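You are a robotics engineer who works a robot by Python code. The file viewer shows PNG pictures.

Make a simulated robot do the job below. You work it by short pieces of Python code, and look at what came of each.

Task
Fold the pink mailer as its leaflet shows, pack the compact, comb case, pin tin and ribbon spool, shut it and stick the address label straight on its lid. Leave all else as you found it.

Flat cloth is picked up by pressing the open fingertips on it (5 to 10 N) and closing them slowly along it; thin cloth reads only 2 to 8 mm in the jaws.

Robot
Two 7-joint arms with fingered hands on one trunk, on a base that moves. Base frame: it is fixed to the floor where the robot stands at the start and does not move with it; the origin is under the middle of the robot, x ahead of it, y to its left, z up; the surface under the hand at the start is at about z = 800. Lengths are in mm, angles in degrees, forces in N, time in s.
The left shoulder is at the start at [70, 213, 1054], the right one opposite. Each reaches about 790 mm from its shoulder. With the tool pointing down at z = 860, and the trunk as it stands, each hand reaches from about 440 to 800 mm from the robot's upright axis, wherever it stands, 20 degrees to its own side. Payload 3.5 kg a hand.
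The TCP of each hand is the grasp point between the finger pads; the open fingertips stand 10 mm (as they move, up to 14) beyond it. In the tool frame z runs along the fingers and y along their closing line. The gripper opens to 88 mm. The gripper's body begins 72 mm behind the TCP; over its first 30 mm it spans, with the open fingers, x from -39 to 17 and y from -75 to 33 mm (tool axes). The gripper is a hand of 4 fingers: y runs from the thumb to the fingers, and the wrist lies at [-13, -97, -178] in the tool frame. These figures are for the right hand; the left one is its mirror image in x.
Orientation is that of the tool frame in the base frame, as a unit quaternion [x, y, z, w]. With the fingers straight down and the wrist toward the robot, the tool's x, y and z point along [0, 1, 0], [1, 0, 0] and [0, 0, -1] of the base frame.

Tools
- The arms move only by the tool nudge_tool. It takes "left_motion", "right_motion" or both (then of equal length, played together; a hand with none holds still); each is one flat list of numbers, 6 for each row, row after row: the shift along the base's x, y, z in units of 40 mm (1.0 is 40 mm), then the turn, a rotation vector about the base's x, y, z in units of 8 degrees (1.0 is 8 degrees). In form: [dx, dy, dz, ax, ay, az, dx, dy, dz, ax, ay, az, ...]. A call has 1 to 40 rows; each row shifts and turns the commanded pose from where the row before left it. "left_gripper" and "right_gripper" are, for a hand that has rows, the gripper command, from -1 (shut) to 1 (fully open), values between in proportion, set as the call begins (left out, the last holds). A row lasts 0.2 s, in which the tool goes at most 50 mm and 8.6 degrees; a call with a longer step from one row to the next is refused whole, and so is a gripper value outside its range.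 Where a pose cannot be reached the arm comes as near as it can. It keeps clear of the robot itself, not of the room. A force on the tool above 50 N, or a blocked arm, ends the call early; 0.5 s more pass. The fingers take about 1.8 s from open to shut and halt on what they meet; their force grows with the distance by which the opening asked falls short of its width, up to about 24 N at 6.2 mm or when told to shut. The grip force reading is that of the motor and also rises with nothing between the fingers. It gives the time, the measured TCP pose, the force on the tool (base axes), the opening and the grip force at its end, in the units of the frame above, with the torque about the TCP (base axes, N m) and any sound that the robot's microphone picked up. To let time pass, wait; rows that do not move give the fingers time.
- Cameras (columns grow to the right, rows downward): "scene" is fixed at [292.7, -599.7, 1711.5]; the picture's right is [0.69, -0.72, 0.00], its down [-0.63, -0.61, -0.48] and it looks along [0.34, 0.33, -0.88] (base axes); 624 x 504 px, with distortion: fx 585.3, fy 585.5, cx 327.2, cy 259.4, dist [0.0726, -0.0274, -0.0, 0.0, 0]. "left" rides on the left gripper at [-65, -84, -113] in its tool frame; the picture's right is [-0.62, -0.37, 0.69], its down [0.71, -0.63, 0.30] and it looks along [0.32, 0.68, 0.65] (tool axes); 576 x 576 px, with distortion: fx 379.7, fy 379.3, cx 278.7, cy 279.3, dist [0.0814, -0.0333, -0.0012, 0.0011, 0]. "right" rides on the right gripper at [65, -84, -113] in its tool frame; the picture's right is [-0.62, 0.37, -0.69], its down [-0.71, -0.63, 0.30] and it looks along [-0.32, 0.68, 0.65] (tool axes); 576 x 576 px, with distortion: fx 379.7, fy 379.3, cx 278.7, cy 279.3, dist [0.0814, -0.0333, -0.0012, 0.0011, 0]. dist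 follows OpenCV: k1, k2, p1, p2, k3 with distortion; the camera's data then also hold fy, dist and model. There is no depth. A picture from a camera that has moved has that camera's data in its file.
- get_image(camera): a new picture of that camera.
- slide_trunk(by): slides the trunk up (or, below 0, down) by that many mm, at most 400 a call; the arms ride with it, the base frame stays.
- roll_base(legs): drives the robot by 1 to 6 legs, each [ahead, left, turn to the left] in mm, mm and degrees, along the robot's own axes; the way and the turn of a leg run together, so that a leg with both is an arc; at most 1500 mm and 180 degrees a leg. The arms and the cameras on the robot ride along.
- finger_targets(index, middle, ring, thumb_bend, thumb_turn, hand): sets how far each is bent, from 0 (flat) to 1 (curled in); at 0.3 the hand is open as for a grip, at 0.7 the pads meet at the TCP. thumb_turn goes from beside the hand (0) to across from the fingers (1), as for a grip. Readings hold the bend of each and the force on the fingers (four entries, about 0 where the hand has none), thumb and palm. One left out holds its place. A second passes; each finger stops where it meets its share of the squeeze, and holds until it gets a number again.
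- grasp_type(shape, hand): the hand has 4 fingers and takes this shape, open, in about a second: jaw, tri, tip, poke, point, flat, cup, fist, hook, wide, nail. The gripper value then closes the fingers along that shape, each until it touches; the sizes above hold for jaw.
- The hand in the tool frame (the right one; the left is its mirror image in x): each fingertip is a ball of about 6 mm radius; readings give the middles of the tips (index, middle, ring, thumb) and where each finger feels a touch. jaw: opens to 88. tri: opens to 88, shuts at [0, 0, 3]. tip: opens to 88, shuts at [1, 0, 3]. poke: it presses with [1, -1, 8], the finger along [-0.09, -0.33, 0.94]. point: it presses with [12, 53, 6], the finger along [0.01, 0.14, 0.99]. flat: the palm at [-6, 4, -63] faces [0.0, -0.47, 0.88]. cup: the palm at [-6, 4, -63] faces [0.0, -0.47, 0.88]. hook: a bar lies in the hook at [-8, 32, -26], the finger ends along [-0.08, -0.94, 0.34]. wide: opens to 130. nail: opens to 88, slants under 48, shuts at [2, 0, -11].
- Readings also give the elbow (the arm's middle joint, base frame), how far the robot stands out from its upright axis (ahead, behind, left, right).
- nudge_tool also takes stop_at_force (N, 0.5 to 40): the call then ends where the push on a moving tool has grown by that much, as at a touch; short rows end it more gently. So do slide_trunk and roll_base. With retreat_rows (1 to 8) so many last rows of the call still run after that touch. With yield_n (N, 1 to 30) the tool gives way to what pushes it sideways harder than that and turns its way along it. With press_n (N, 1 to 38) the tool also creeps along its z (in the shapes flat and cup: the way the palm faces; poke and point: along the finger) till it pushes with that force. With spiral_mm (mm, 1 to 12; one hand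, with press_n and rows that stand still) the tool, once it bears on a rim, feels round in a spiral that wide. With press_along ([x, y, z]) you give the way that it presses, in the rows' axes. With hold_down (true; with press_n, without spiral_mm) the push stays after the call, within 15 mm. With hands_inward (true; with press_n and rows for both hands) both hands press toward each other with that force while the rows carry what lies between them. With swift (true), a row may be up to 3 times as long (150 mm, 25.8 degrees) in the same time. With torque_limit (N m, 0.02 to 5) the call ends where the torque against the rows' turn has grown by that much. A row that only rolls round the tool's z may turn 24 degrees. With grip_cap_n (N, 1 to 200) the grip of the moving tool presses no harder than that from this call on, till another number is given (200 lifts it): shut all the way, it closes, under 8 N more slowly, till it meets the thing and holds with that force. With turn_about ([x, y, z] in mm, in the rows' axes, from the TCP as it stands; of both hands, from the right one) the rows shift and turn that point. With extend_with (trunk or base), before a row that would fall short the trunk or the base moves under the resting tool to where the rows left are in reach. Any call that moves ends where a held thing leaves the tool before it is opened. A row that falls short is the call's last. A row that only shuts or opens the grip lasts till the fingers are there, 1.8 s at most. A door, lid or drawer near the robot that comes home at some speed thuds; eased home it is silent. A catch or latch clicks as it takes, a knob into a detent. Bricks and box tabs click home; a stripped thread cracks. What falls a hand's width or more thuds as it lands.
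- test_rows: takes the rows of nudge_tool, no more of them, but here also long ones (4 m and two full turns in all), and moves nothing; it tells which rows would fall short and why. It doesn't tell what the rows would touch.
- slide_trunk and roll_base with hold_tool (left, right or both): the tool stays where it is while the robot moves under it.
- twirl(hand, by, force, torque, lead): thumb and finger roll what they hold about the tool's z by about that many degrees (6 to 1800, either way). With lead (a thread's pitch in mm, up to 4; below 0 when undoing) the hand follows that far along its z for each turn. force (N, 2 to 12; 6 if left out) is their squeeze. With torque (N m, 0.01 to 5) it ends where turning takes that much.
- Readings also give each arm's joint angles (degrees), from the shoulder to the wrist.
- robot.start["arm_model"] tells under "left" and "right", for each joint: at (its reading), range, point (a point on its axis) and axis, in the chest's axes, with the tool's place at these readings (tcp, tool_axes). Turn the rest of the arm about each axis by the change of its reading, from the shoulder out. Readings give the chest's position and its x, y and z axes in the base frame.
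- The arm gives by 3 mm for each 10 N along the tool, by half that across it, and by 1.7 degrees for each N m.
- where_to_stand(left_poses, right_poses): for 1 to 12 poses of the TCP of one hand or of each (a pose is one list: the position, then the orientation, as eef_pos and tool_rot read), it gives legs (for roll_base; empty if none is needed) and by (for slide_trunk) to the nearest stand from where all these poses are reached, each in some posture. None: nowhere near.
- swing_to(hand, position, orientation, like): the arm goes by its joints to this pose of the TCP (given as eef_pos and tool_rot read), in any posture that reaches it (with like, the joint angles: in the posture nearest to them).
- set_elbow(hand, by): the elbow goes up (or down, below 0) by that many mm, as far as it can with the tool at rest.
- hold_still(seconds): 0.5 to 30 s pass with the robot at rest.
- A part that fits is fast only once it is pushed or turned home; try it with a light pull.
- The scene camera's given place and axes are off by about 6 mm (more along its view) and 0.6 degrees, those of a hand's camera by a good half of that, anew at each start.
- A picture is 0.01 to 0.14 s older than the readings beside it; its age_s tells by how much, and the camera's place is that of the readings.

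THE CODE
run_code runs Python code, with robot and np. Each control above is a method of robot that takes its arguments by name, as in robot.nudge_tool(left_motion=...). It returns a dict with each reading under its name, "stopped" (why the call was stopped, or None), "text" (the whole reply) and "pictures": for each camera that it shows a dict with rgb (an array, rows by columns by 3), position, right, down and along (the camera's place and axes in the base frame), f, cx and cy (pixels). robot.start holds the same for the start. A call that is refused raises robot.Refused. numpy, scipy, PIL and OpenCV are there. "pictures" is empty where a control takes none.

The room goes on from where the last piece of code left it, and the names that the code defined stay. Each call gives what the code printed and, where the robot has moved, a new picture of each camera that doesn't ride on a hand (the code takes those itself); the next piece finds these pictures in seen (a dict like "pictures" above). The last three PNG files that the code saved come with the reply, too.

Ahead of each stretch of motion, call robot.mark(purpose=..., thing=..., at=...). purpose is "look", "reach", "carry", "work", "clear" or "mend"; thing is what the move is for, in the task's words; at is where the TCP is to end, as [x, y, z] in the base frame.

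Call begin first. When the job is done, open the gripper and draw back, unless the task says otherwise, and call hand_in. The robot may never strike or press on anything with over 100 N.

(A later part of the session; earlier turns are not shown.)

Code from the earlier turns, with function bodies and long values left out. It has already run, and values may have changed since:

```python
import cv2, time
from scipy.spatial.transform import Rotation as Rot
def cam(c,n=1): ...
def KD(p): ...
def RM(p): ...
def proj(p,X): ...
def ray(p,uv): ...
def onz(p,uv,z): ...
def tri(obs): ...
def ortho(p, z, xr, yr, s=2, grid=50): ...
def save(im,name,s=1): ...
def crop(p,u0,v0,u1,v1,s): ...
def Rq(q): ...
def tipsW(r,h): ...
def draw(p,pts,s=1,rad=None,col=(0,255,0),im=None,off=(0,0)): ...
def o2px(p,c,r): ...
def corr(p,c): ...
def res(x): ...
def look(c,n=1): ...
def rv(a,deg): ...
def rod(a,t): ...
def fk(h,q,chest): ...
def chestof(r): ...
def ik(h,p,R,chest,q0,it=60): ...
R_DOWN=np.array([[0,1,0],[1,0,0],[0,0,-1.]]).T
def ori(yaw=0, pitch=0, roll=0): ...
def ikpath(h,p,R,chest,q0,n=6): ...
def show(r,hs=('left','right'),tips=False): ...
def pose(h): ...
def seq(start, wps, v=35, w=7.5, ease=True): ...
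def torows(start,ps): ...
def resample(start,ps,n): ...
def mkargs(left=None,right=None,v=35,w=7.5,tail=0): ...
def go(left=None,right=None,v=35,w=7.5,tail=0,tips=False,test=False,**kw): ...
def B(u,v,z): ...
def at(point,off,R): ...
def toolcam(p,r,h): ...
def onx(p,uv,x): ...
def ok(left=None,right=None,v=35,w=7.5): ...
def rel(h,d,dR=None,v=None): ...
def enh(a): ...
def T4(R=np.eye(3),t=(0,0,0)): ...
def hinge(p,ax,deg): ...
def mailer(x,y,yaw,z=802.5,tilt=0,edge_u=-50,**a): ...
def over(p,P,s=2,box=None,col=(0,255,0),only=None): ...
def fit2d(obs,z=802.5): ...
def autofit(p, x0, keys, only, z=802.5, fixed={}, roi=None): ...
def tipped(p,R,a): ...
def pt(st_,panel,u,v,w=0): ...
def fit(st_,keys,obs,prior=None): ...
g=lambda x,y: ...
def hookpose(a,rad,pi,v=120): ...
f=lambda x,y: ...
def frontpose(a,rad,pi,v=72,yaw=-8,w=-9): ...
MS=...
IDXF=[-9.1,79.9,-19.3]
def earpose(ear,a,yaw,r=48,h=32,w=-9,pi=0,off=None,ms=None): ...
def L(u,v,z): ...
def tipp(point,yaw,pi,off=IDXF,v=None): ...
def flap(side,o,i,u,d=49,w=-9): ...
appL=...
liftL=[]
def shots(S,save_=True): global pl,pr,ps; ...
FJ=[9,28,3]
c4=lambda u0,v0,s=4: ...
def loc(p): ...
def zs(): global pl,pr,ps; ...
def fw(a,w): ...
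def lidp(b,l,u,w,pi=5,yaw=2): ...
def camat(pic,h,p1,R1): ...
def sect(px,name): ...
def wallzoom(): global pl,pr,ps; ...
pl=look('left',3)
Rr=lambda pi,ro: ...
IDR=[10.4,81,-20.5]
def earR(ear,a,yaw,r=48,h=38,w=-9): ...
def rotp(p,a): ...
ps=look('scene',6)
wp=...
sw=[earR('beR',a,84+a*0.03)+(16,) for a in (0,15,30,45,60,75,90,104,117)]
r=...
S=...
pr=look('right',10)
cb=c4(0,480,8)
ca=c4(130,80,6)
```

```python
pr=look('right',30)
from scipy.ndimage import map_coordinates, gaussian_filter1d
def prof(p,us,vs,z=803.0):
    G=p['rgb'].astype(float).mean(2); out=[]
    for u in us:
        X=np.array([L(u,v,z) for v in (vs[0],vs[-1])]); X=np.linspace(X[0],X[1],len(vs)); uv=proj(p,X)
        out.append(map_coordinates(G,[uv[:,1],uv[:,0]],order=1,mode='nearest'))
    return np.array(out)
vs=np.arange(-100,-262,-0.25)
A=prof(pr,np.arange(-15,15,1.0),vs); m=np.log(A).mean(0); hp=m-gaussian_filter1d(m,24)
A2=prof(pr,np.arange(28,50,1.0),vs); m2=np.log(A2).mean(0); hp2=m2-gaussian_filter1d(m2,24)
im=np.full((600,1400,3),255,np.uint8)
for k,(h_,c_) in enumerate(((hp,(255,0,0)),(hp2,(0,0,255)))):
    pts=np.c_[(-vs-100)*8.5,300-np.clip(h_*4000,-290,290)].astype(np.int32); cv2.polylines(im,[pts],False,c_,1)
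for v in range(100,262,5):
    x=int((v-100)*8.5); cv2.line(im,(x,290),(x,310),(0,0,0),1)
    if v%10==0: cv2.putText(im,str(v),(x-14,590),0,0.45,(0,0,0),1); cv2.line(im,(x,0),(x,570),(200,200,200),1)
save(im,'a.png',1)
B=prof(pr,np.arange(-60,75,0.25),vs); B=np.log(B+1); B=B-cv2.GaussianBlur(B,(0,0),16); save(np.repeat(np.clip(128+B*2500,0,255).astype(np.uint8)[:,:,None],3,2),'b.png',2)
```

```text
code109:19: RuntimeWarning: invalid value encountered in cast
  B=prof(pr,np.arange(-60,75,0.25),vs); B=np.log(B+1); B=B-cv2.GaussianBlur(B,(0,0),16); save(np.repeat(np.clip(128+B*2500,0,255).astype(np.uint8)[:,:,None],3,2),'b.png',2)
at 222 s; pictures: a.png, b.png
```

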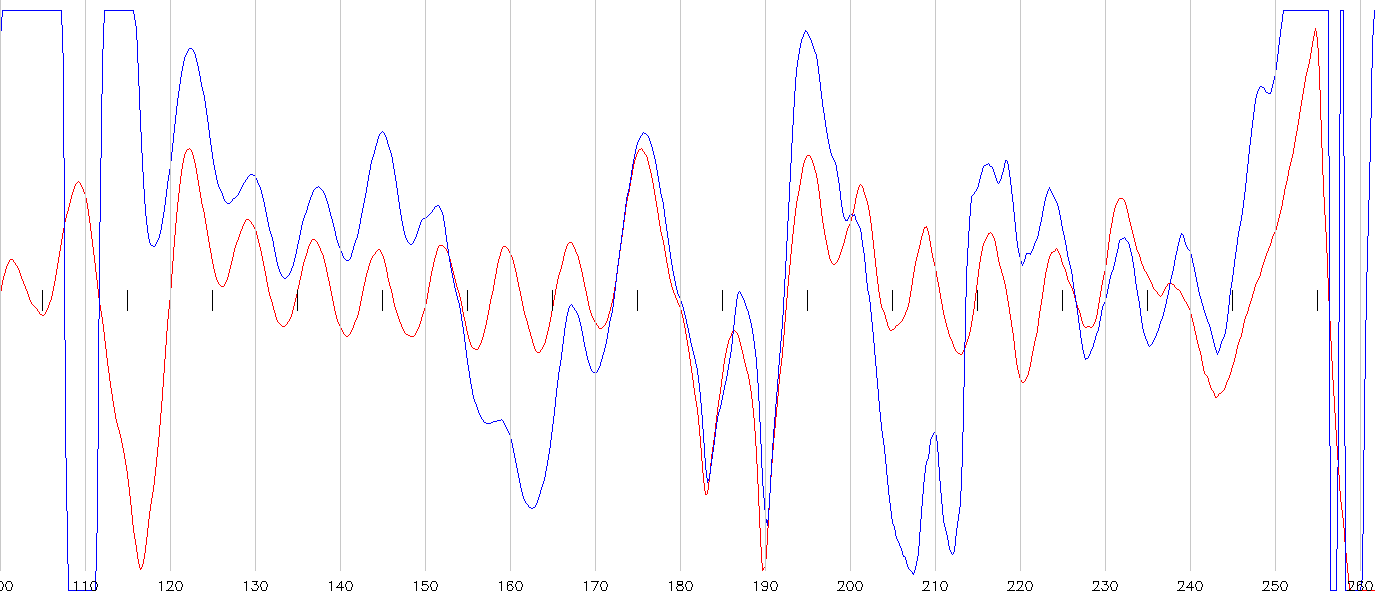

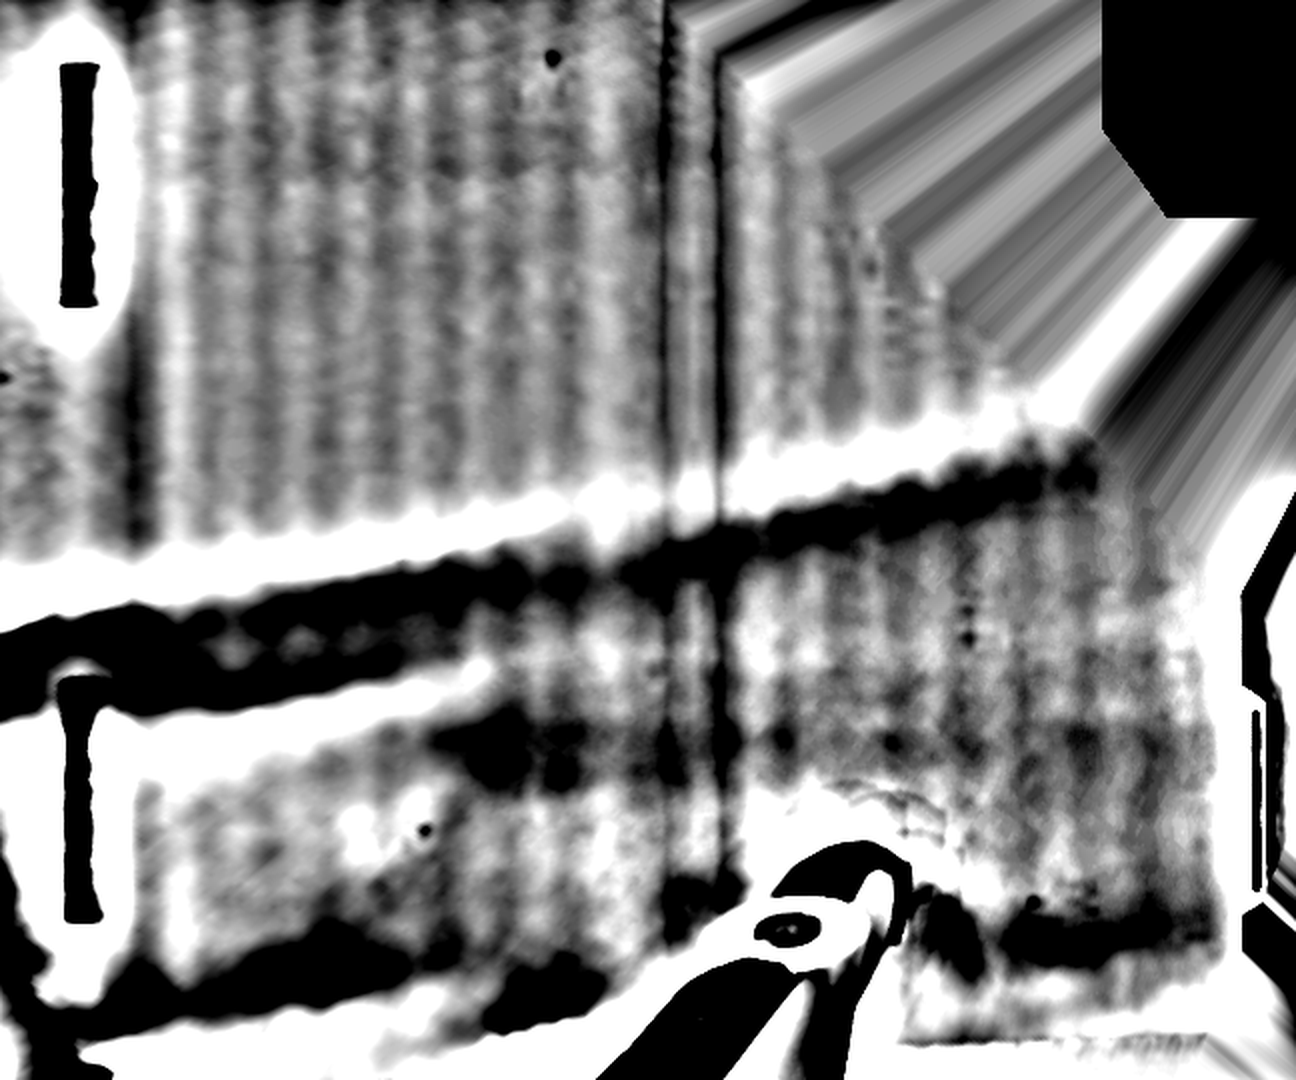

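```python
pr=look('right',40)
im=crop(pr,285,0,405,160,8).astype(float)/255; save((np.clip(im*1.8,0,1)**0.6*255).astype(np.uint8),'a.png',1)
print(pr['position'], loc(pr['position']))
# ortho view on the left inner wall plane
def wallview(p,v,u0=-80,u1=80,z0=790,z1=885,s=8):
    us=np.arange(u0,u1,1/s); zs=np.arange(z1,z0,-1/s)
    M_=mailer(**MS)[1]['floor']; U,Z=np.meshgrid(us,zs)
    X=(np.c_[U.ravel(),np.full(U.size,v),Z.ravel()-M_[2,3],np.ones(U.size)]@M_.T)[:,:3]
    uv=proj(p,X).astype(np.float32)
    im=cv2.remap(p['rgb'],uv[:,0].reshape(U.shape),uv[:,1].reshape(U.shape),cv2.INTER_CUBIC).astype(float)/255
    im=(np.clip(im*1.8,0,1)**0.6*255).astype(np.uint8).copy()
    for z in range(int(z0)+5-int(z0)%5,int(z1),5):
        y=int((z1-z)*s); cv2.line(im,(0,y),(14,y),(0,255,0),1); cv2.line(im,(im.shape[1]-14,y),(im.shape[1],y),(0,255,0),1); cv2.putText(im,str(z),(16,y+4),0,0.4,(0,255,0),1)
    return im
save(wallview(pr,107.5),'b.png',1)
ps=look('scene',40); save(wallview(ps,107.5),'c.png',1)
```

```text
[ 442.09 -274.17  934.52] [[ -12.6 -264.6  132. ]]
at 222 s; pictures: a.png, b.png, c.png
```

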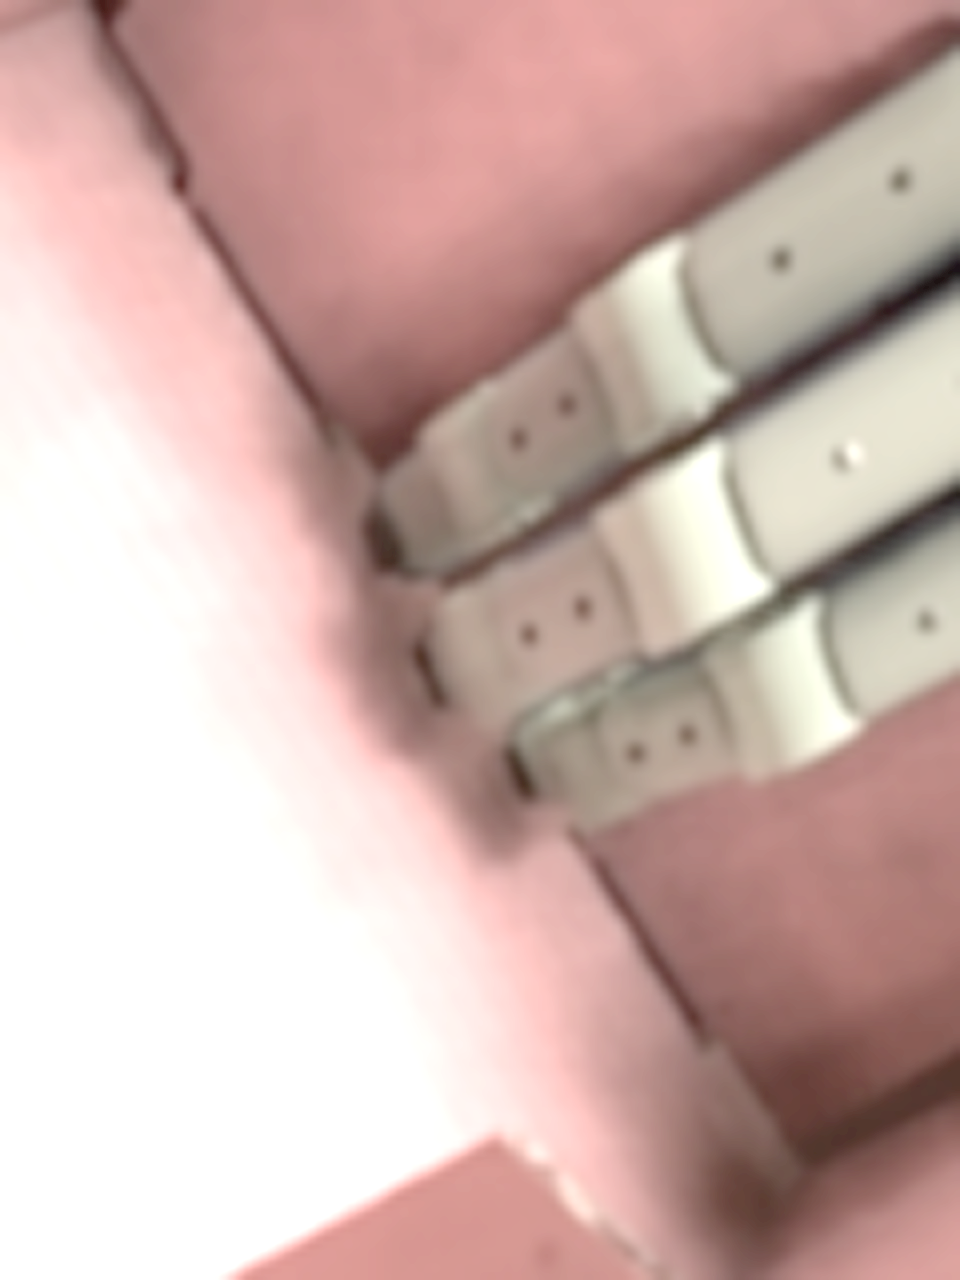

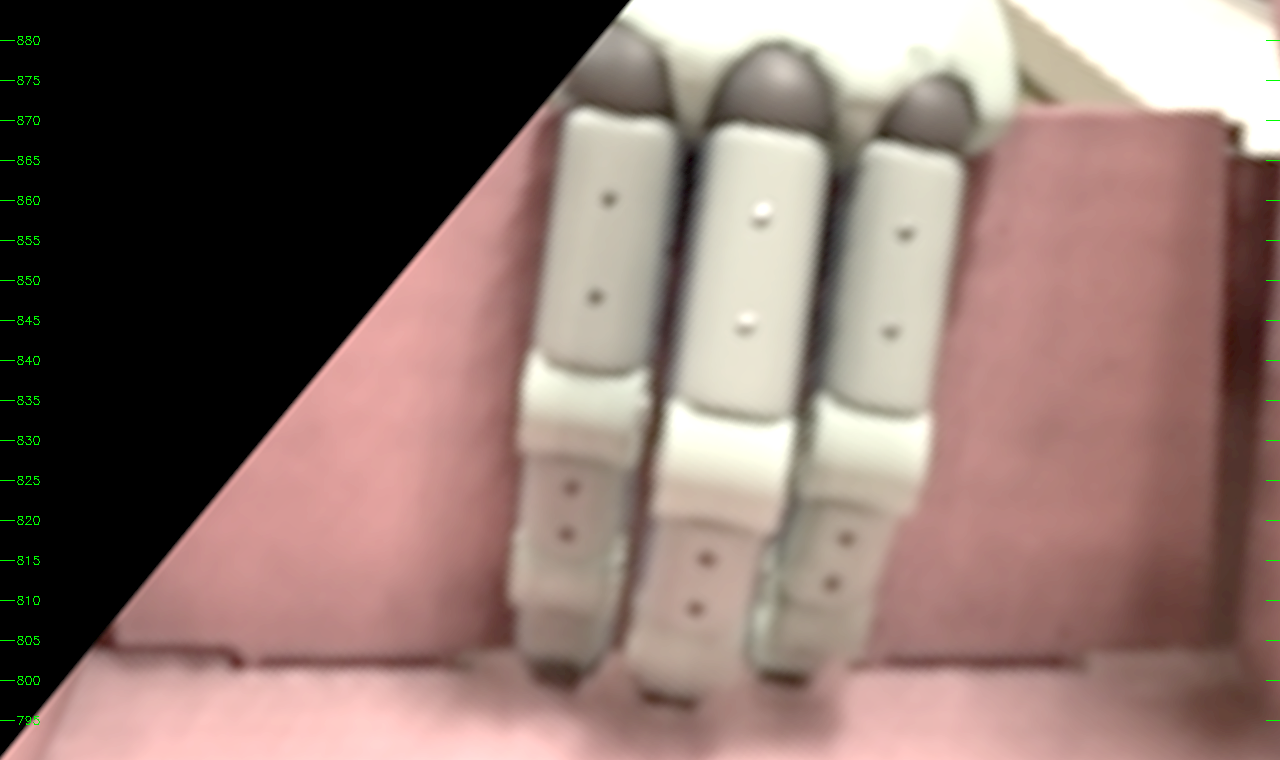

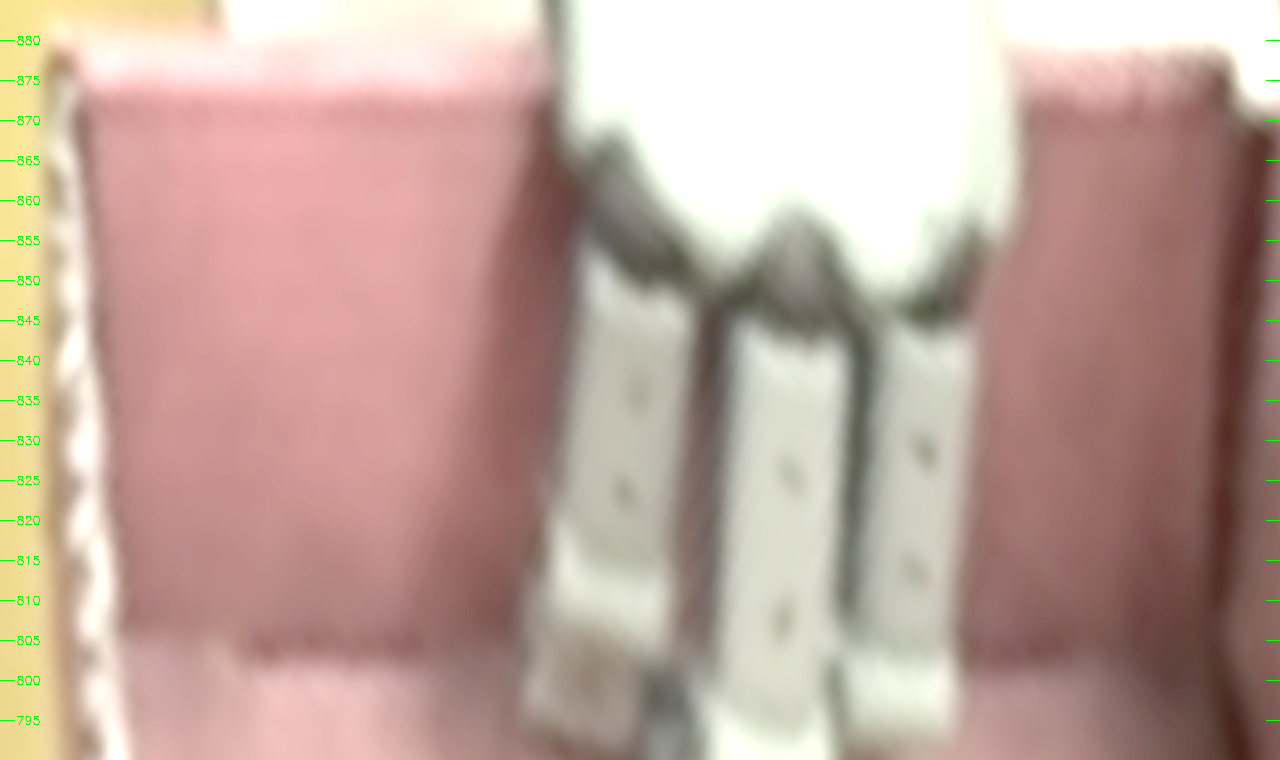

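```python
MS.update(b=83)
w0=[earR('beR',122,87.6)+(10,)]
wp=[tipp(L(26,-128,850),88,0,IDR),tipp(L(-20,-160,882),90,0,IDR),tipp(L(-78,-167,884),92,0,IDR),tipp(L(-95,-167,868),93,0,IDR),earR('feR',0,93,w=-17)+(20,)]
sw=[earR('feR',a,93-a*0.05)+(16,) for a in (0,15,30,45,60,75,90,106,121)]
for w_ in w0+wp+sw: print(w_[0].round(1), loc(w_[0]+w_[1]@np.array(IDR)))
print(ok(right=w0+wp+sw))
```

```text
[ 505.1 -190.4  825.2] [[ 34.3 -96.7  43.2]]
[ 495.6 -221.1  829.5] [[  26.  -128.    47.5]]
[ 450.8 -250.3  861.5] [[ -20.  -160.    79.5]]
[ 395.3 -253.7  863.5] [[ -78.  -167.    81.5]]
[ 379.7 -252.6  847.5] [[ -95.  -167.    65.5]]
[ 383.4 -246.8  819.7] [[ -91.7 -161.    37.7]]
[ 391.4 -247.2  819.8] [[ -83.7 -161.    37.8]]
[ 402.7 -248.8  820.1] [[ -71.2 -161.7   38.1]]
[ 414.  -247.1  820.3] [[ -59.  -159.2   38.3]]
[ 424.4 -242.2  820.5] [[ -47.8 -153.6   38.5]]
[ 433.1 -234.6  820.6] [[ -38.5 -145.3   38.6]]
[ 439.5 -224.7  820.7] [[ -31.6 -134.9   38.7]]
[ 443.  -213.2  820.8] [[ -27.7 -123.    38.8]]
[ 443.2 -200.   820.8] [[ -27.  -109.7   38.8]]
[ 440.1 -187.8  820.8] [[-29.7 -97.5  38.8]]
True
at 222 s; pictures: scene
```

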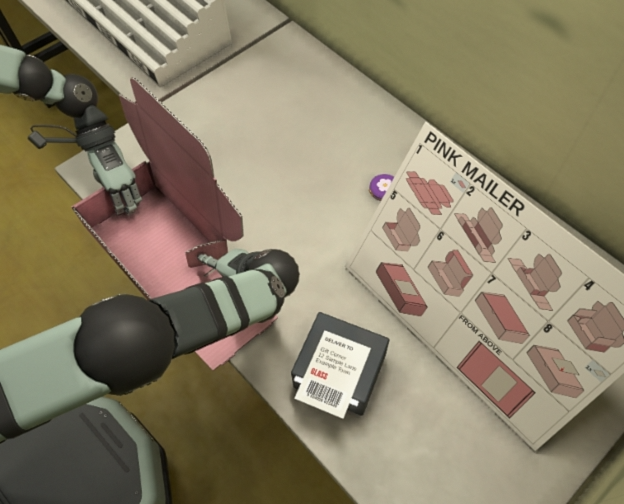

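```python
robot.mark(purpose='work',thing='pink mailer: fold back right ear in',at=w0[-1][0].round().tolist())
r=go(right=w0)
robot.mark(purpose='reach',thing='pink mailer: front right ear',at=wp[-1][0].round().tolist())
r=go(right=wp,v=35)
pr0=look('right',2)
if r['stopped'] is None and abs(r['right_ft_force'][2])<4:
    robot.mark(purpose='work',thing='pink mailer: fold front right ear in',at=sw[-1][0].round().tolist())
    r=go(right=sw,tail=1)
S=dict(MS); S.update(beR=87,feR=119); shots(S)
```

```text
t 222.6 stopped: None
left [470.8  99.1 810.2] yaw/pitch/roll [-96.2   4.9 -10. ] F [-4.4, 1.8, 26.3] M [-0.18, -0.34, -0.05] w 18.1 ff [0.2, 12.1, 9.6, 0.1, 6.3, 0.2] q [  97.   21.   35.   70.   -0.  -51. -101.]
right [ 505.4 -190.7  823.8] yaw/pitch/roll [87.8 -0.1  0.2] F [0.9, -0.6, 0.1] M [-0.02, 0.0, 0.05] w 102.1 ff [1.1, 0.0, 0.0, 0.0, 0.1, 0.0] q [106.  25.  17.  73. -16. -42. -95.]
   left_still pressing with : 26
   left_touch : [None, [12.5, 11.9, 7.0], [25.7, 5.0, 4.7], [1.4, -9.9, 4.7]]
   right_touch : [[5.9, 88.7, -23.3], None, None, None]
   right joints allow a turn about the tool's z of : [190.0, -160.0]
   stops so far : 1, the hardest at 51 N
t 224.7 stopped: None
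left [470.8  99.1 810.2] yaw/pitch/roll [-96.2   4.9  -9.9] F [-3.7, 2.4, 25.5] M [-0.18, -0.31, -0.05] w 18.1 ff [0.4, 12.1, 9.6, 0.0, 6.1, 0.2] q [  97.   21.   35.   70.   -0.  -51. -101.]
right [ 382.7 -245.7  821. ] yaw/pitch/roll [92.9 -0.  -0.1] F [-0.1, 0.6, -0.1] M [0.01, -0.02, 0.0] w 104.2 ff [0.1, 0.0, 0.1, 0.0, 0.1, 0.0] q [ 120.   32.   -1.  102.  -20.  -32. -112.]
   left_still pressing with : 26
   left_touch : [None, [12.1, 12.2, 6.6], [25.2, 3.9, 4.2], [1.5, -9.6, 4.9]]
   right joints allow a turn about the tool's z of : [90.0, -100.0]
   stops so far : 1, the hardest at 51 N
t 227.8 stopped: None
left [471.3  99.  810.2] yaw/pitch/roll [-96.2   4.9  -9.9] F [-3.6, 1.0, 24.3] M [-0.18, -0.34, -0.05] w 18.2 ff [0.5, 11.9, 9.5, 0.1, 5.4, 0.1] q [  98.   22.   35.   70.   -0.  -51. -101.]
right [ 441.1 -190.1  821.4] yaw/pitch/roll [87. -0.  0.] F [0.6, -0.6, -0.7] M [0.04, -0.01, -0.03] w 99.1 ff [0.7, 0.1, 0.0, 0.0, 0.0, 0.1] q [ 115.   28.   11.   93.  -16.  -30. -100.]
   left_still pressing with : 26
   left_touch : [[-5.4, 4.5, 3.0], [12.6, 12.0, 7.4], [26.2, 5.0, 3.6], [1.2, -10.0, 5.5]]
   right_touch : [[13.0, 86.7, -18.4], None, None, None]
   right joints allow a turn about the tool's z of : [320.0, -120.0]
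   stops so far : 1, the hardest at 51 N
at 228 s; pictures: scene, a.png, b.png, c.png
```

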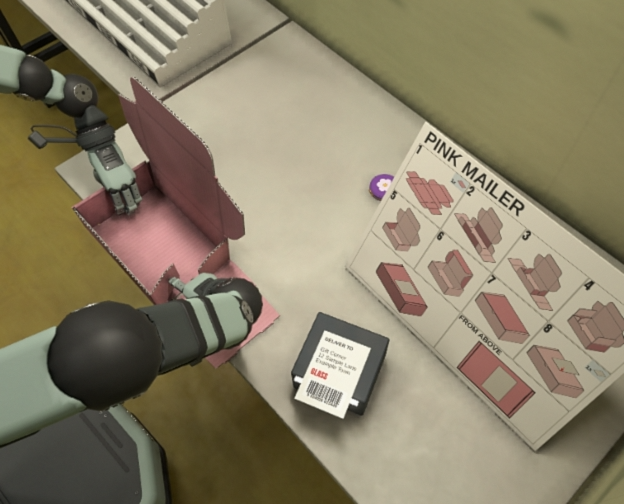

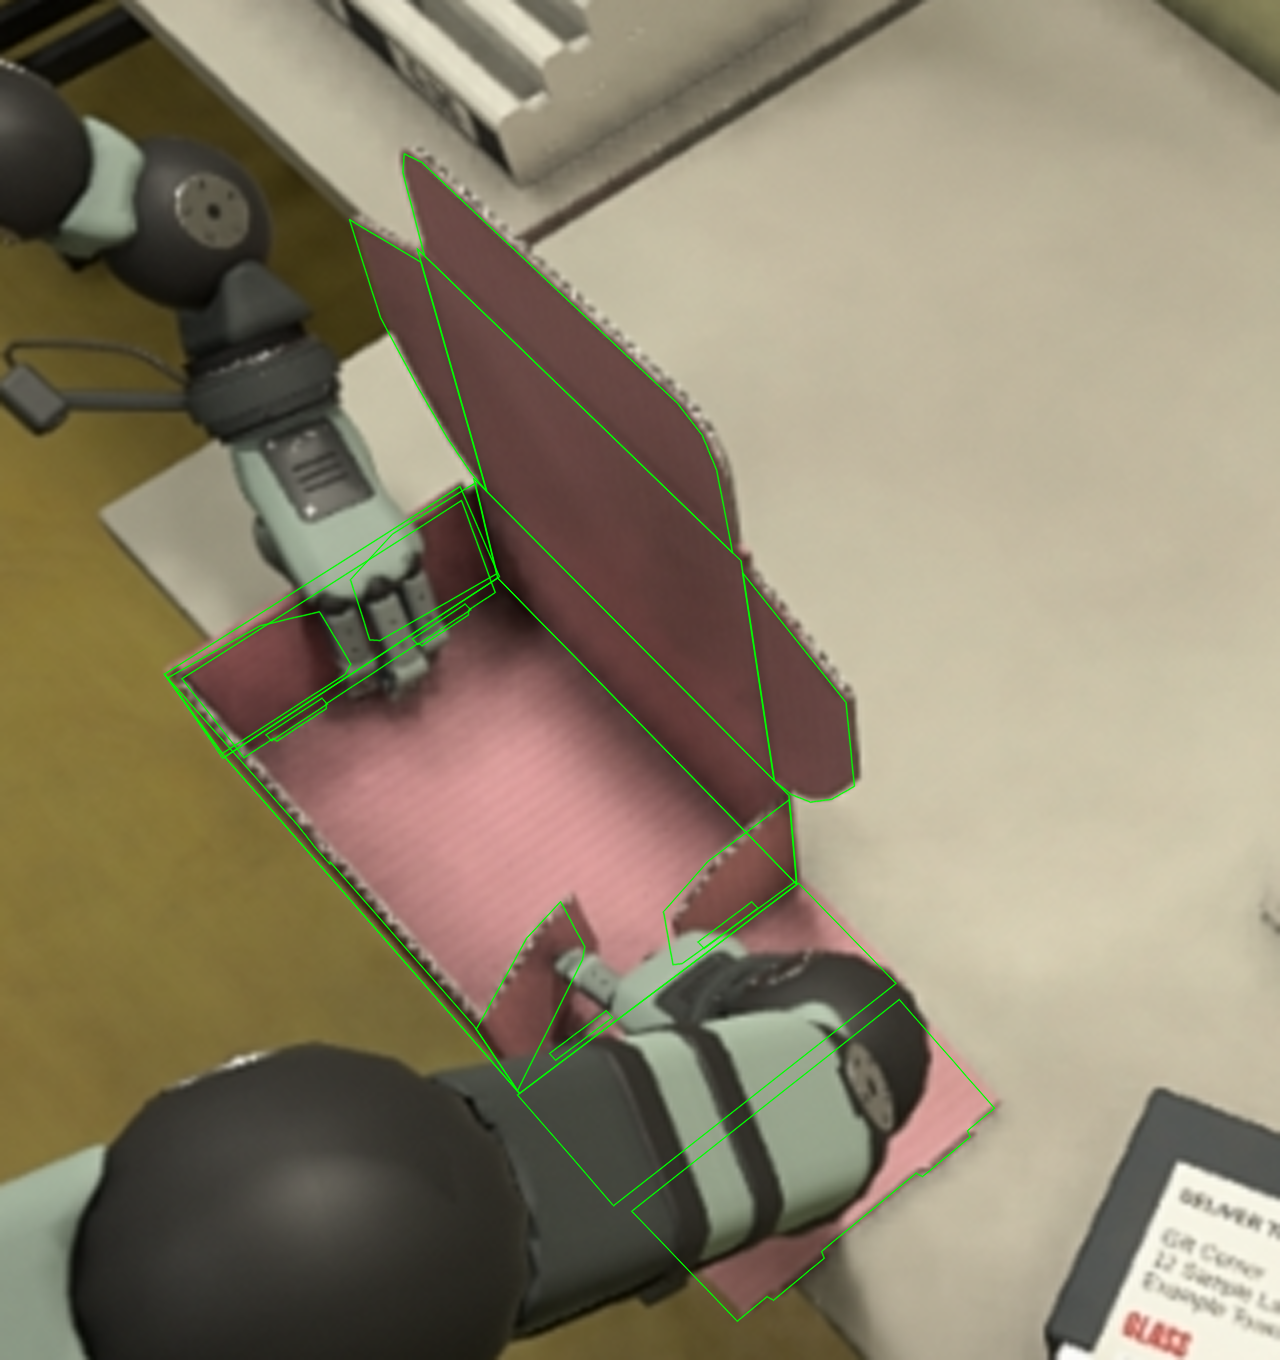

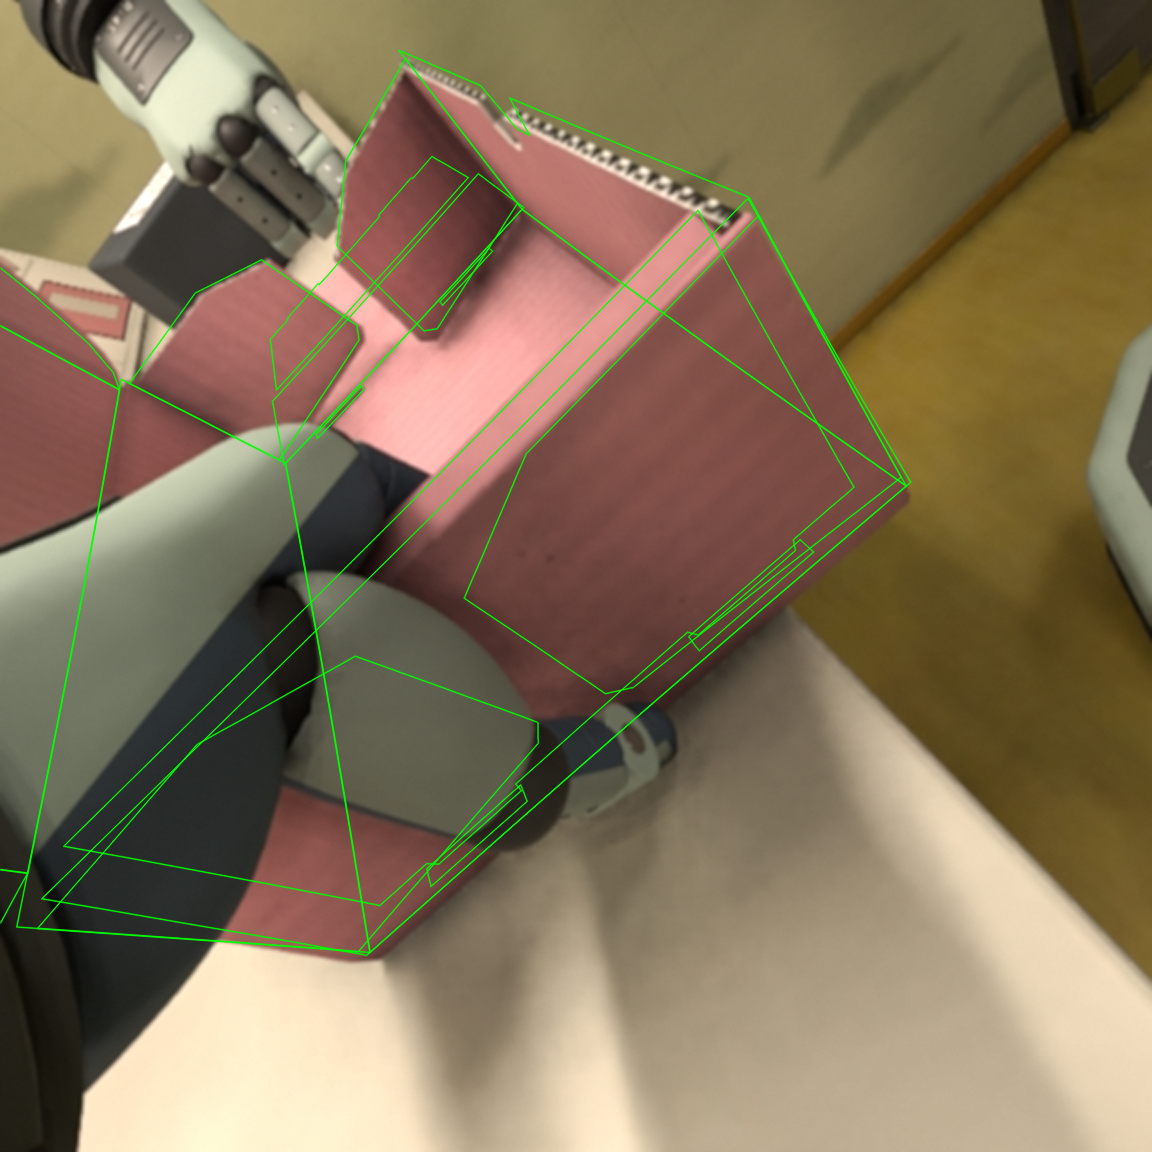

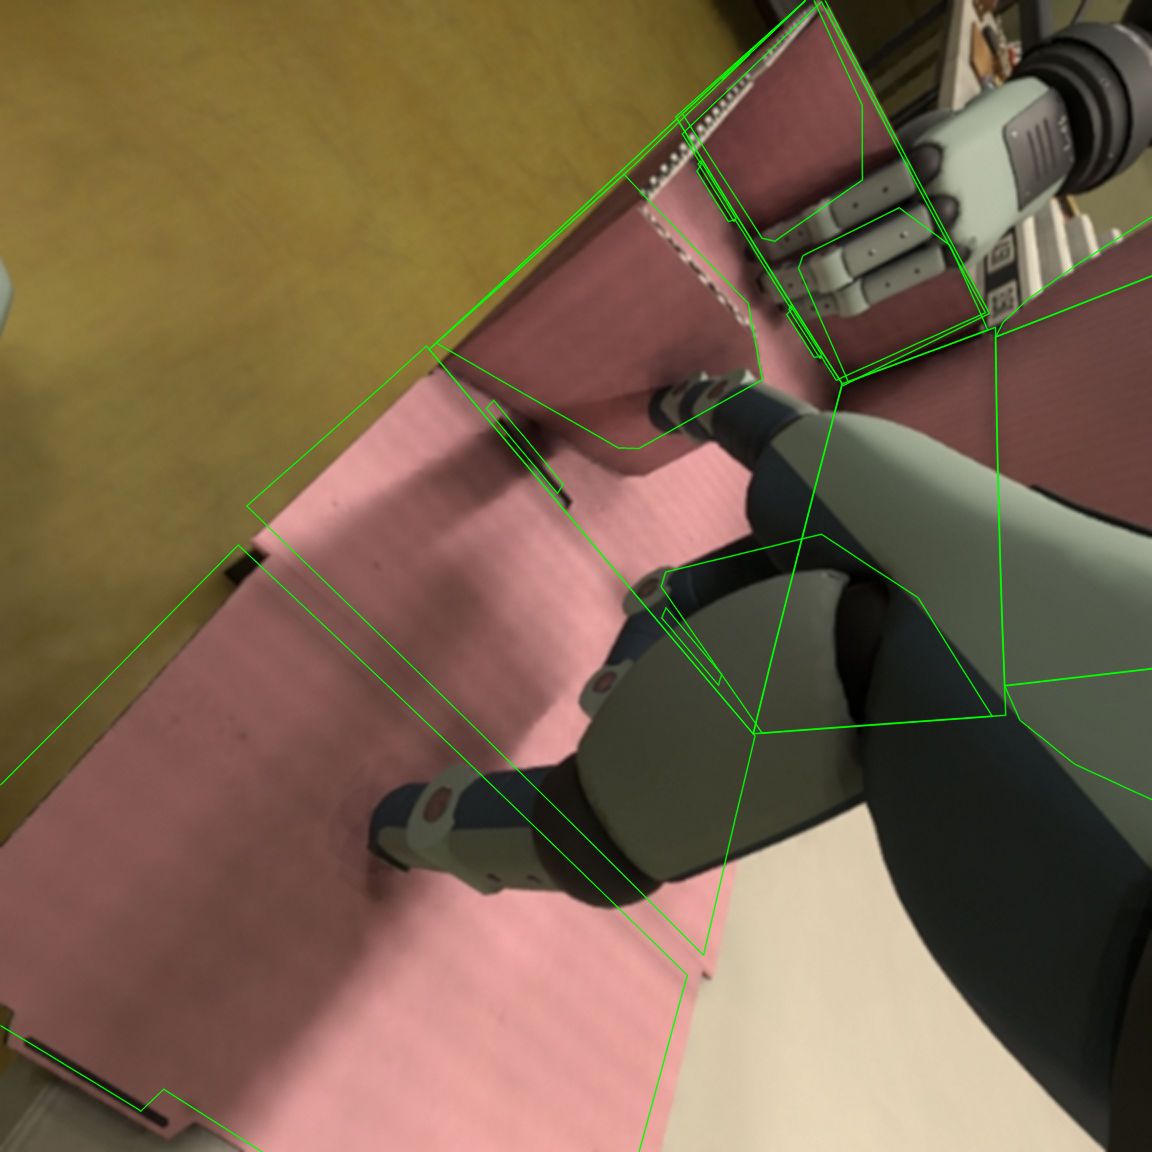

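```python
S=dict(MS); S.update(beR=86,feR=118)
obs=[('iR',(-52,-259,1.5),pr,g(8,1045)),('iR',(-26,-259,1.5),pr,g(170,1137)),('oR',(-75,-183,1.5),pr,g(252,540)),('oR',(75,-186,1.5),pr,g(708,975)),
('floor',(-23,-110.5,1.5),pr,g(569,504)),('feR',(-80,-181,0),pr,g(635,474)),('feR',(-136,-158,0),pr,g(748,325)),('feR',(-139,-114,0),pr,g(642,205)),
('feR',(-124,-182,0),pl,g(337,258)),('feR',(-80,-181,0),pl,g(428,339)),('beR',(124,-182,0),pl,g(268,262)),('beR',(82,-182,0),pl,g(362,328)),('beR',(136,-158,0),pl,g(197,291)),
('floor',(-74,117,0),pl,g(909,497)),('floor',(74,117,0),pl,g(383,958)),('iR',(68,-256,1.5),ps,f(999,1106))]
S=fit(S,['x','y','yaw','f','feR','beR'],obs)
MS.update({k:S[k] for k in('x','y','yaw','f','beR')}); MS['feR']=86
print([flap('R',0,0,u,d,0).round(1) for u,d in ((-68,67),(-71,0),(-61,51))])
for w_ in appL+liftL:
    print(w_[0].round(1),(w_[0]+w_[1]@np.array(IDXF)).round(1), Rot.from_matrix(w_[1]@R_DOWN.T).as_euler('ZXY',degrees=True).round(0))
print(IDXF,FJ)
```

```text
{'x': 469.1, 'y': -11.8, 'yaw': -2.3, 'tilt': 0, 'b': 83, 'lid': 2, 'f': 91.5, 'feL': 92, 'beL': 92, 'oL': 90, 'iL': 180, 'beR': 88.5, 'feR': 116.4} res [2.5 1.5 3.1 0.9 1.1 3.5 1.7 1.9 1.5 0.9 3.9 3.6 2.6 2.8 1.5 2. ]
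[array([ 390.9, -264.9,  802.5]), array([ 390.6, -197.8,  802.5]), array([ 398.5, -249.2,  802.5])]
[512.9 197.6 828.7] [515.  117.2 848. ] [-82.   0.   0.]
[461.1 286.6 819.8] [469.5 210.1 850. ] [-77.   0.  -8.]
[399.1 343.3 780.5] [416.3 276.4 826. ] [-68.   0. -20.]
[393.1 335.4 740.2] [412.  270.6 788. ] [-66.   0. -22.]
[406.2 302.6 734.2] [425.  237.8 782. ] [-66.   0. -22.]
[406.  300.6 745.7] [424.9 235.8 793.5] [-66.   0. -22.]
[406.  300.4 769.5] [424.9 235.7 817.3] [-66.   0. -22.]
[408.7 296.7 794. ] [425.6 230.5 840.7] [-68.   0. -21.]
[413.  287.9 820. ] [427.  219.5 864.3] [-71.   0. -19.]
[418.  273.3 845.8] [428.9 202.1 886.4] [-74.   0. -16.]
[424.4 256.4 866.1] [430.8 182.6 902.9] [-78.   0. -13.]
[432.1 237.8 881.8] [433.6 161.9 914.6] [-82.   0. -10.]
[439.9 216.8 893.4] [436.2 139.4 922.3] [-86.   0.  -7.]
[447.9 194.2 900.7] [438.8 115.8 925.5] [-90.   0.  -4.]
[453.7 171.1 901.8] [440.4  92.5 923.9] [-93.   0.  -2.]
[454.9 158.1 898.2] [441.6  78.8 917.5] [-93.   0.   0.]
[454.3 148.4 889.6] [441.1  69.1 908.9] [-93.   0.   0.]
[-9.1, 79.9, -19.3] [9, 28, 3]
at 228 s; pictures: none, as the robot has not moved
```

```python
ps=look('scene',10)
im=crop(ps,190,320,300,430,10).copy()
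for x in (400,405,410,415):
    q=np.array([[x+(y+255)*0.066,y,800.] for y in np.linspace(-200,-380,10)]); uv=(proj(ps,q)+.5-[190,320])*10
    cv2.polylines(im,[uv[4:].astype(np.int32)],False,(0,255,0),1); cv2.putText(im,str(x),tuple(uv[4].astype(int)),0,0.4,(0,0,255),1)
save(im,'a.png',1)
im=crop(pr0,0,288,288,576,4).copy()
for x in (400,405,410,415):
    q=np.array([[x+(y+255)*0.066,y,800.] for y in np.linspace(-230,-340,12)]); uv=(proj(pr0,q)+.5-[0,288])*4
    cv2.polylines(im,[uv.astype(np.int32)],False,(0,255,0),1); cv2.putText(im,str(x),tuple(uv[0].astype(int)),0,0.4,(0,0,255),1)
save(im,'b.png',1)
```

```text
at 228 s; pictures: a.png, b.png
```

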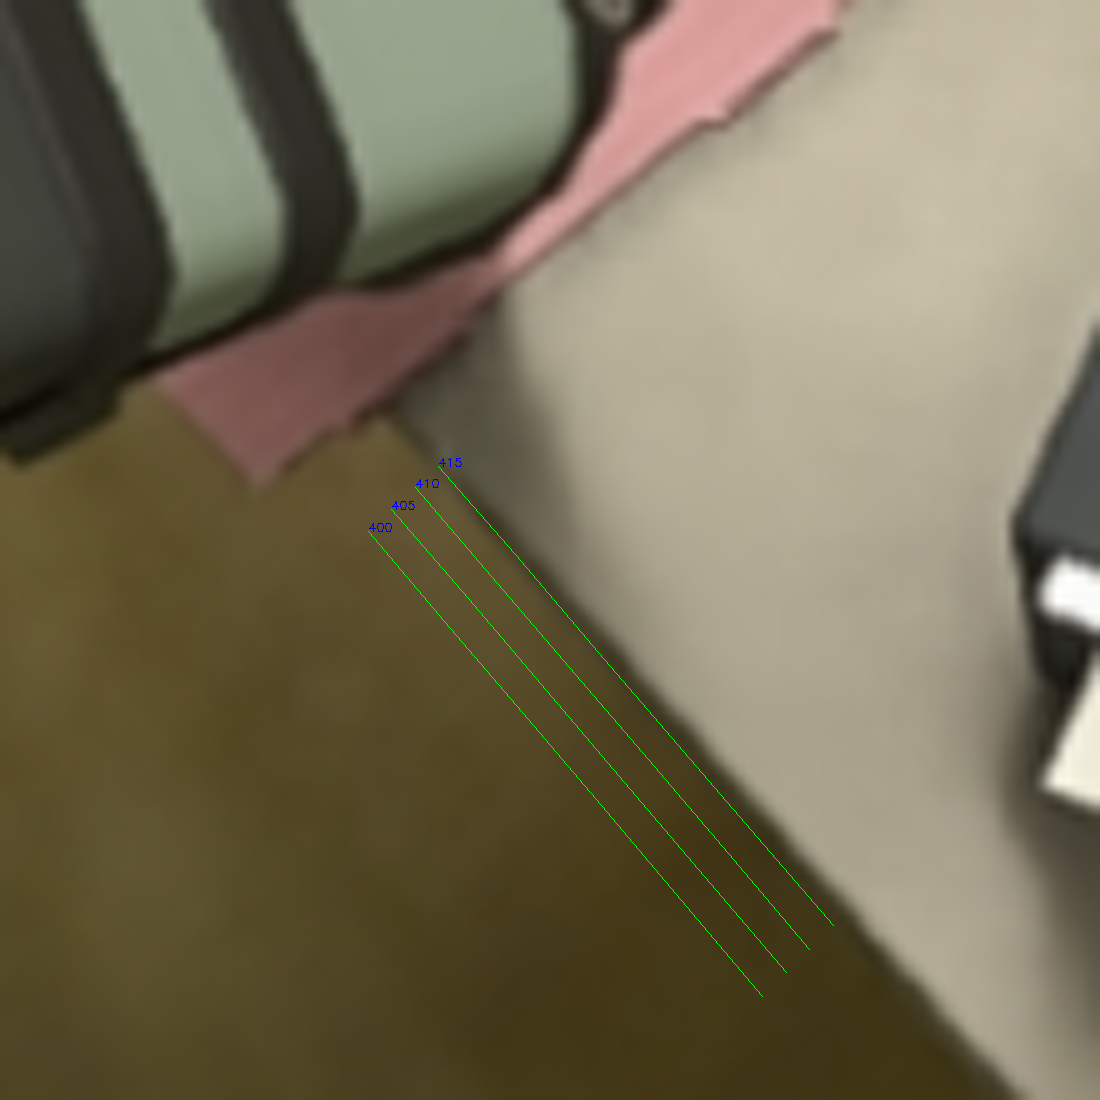

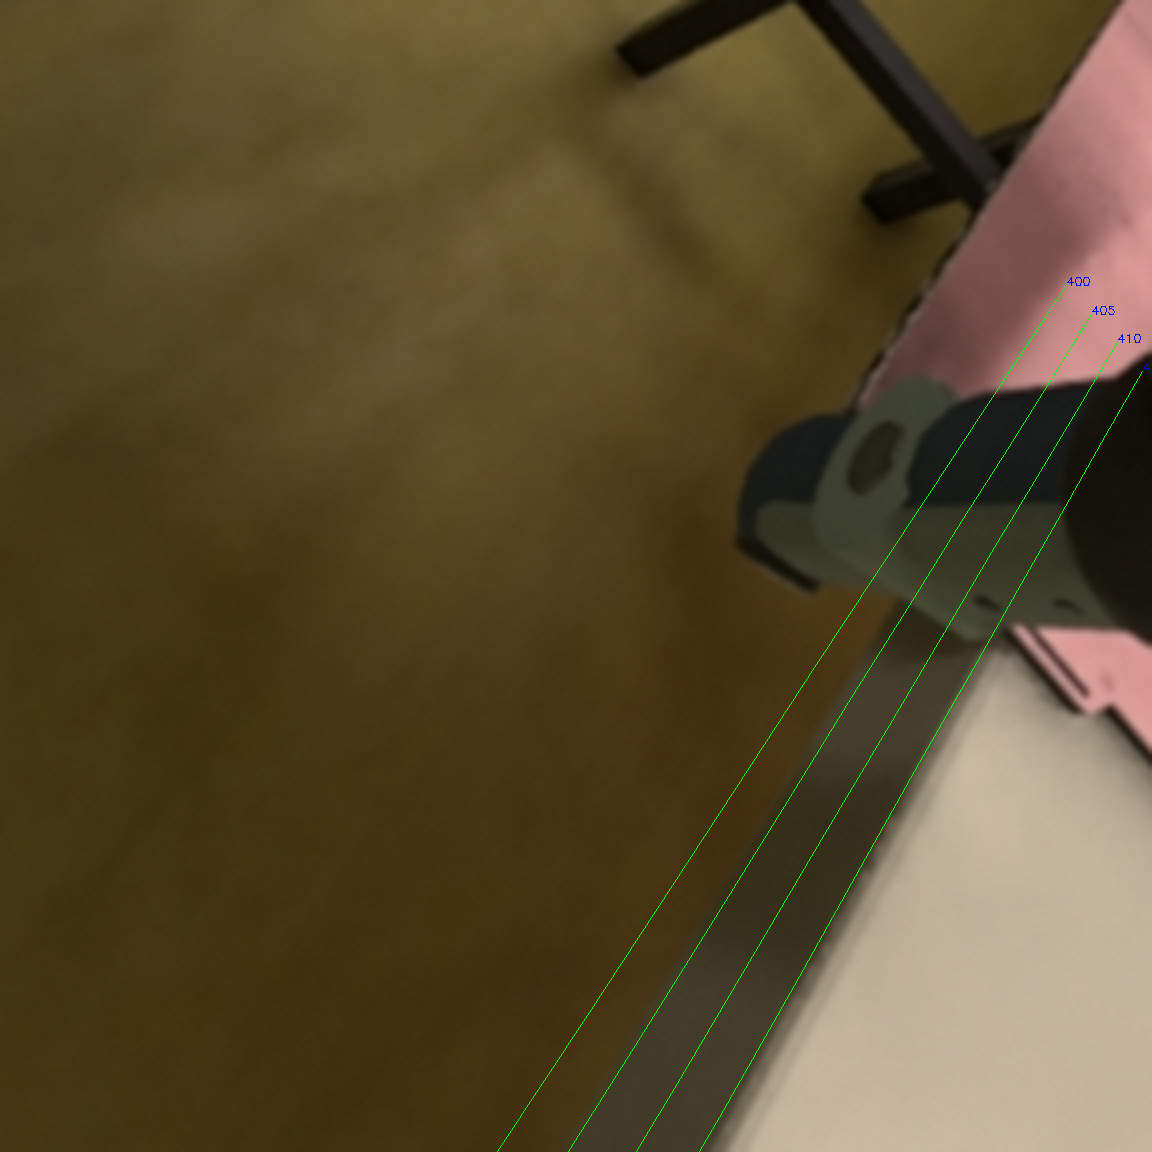

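```python
pl=look('left',6); pr=look('right',6); ps=look('scene',6)
for px in ((705,212),(755,210),(560,335),(590,352),(440,462),(470,480)):
    print(px,onz(pl,[g(*px)],871.5).round(1),loc(onz(pl,[g(*px)],871.5)))
save(crop(pl,200,60,420,300,5),'a.png',1); save(crop(pr,330,0,530,210,6),'b.png',1)
for yaw,pi in ((88,-25),(70,-25),(70,-15),(60,-20)):
    wp=[tipp(L(-32,-122,852),87,-3,IDR),tipp(L(-38,-110,895),85,-12,IDR),tipp(L(-50,20,905),yaw+4,pi+3,IDR),tipp(L(-56,100,897),yaw,pi,IDR),tipp(L(-56,112,888),yaw,pi,IDR),tipp(L(-56,112,875),yaw,pi,IDR)]
    print(yaw,pi,wp[-1][0].round(),ok(right=wp))
```

```text
(705, 212) [[404.4 103.6 871.5]] [[-69.3 112.7  69. ]]
(755, 210) [[402.1 112.1 871.5]] [[-71.9 121.1  69. ]]
(560, 335) [[428.5  97.4 871.5]] [[-45.  107.4  69. ]]
(590, 352) [[427.8 106.5 871.5]] [[-46.1 116.6  69. ]]
(440, 462) [[454.1  97.  871.5]] [[-19.4 108.1  69. ]]
(470, 480) [[451.8 106.7 871.5]] [[-22.1 117.7  69. ]]
88 -25 [425.  20. 891.] True
70 -25 [399.  22. 891.] True
70 -15 [399.  20. 876.] True
60 -20 [385.  25. 883.] True
at 228 s; pictures: scene, a.png, b.png
```

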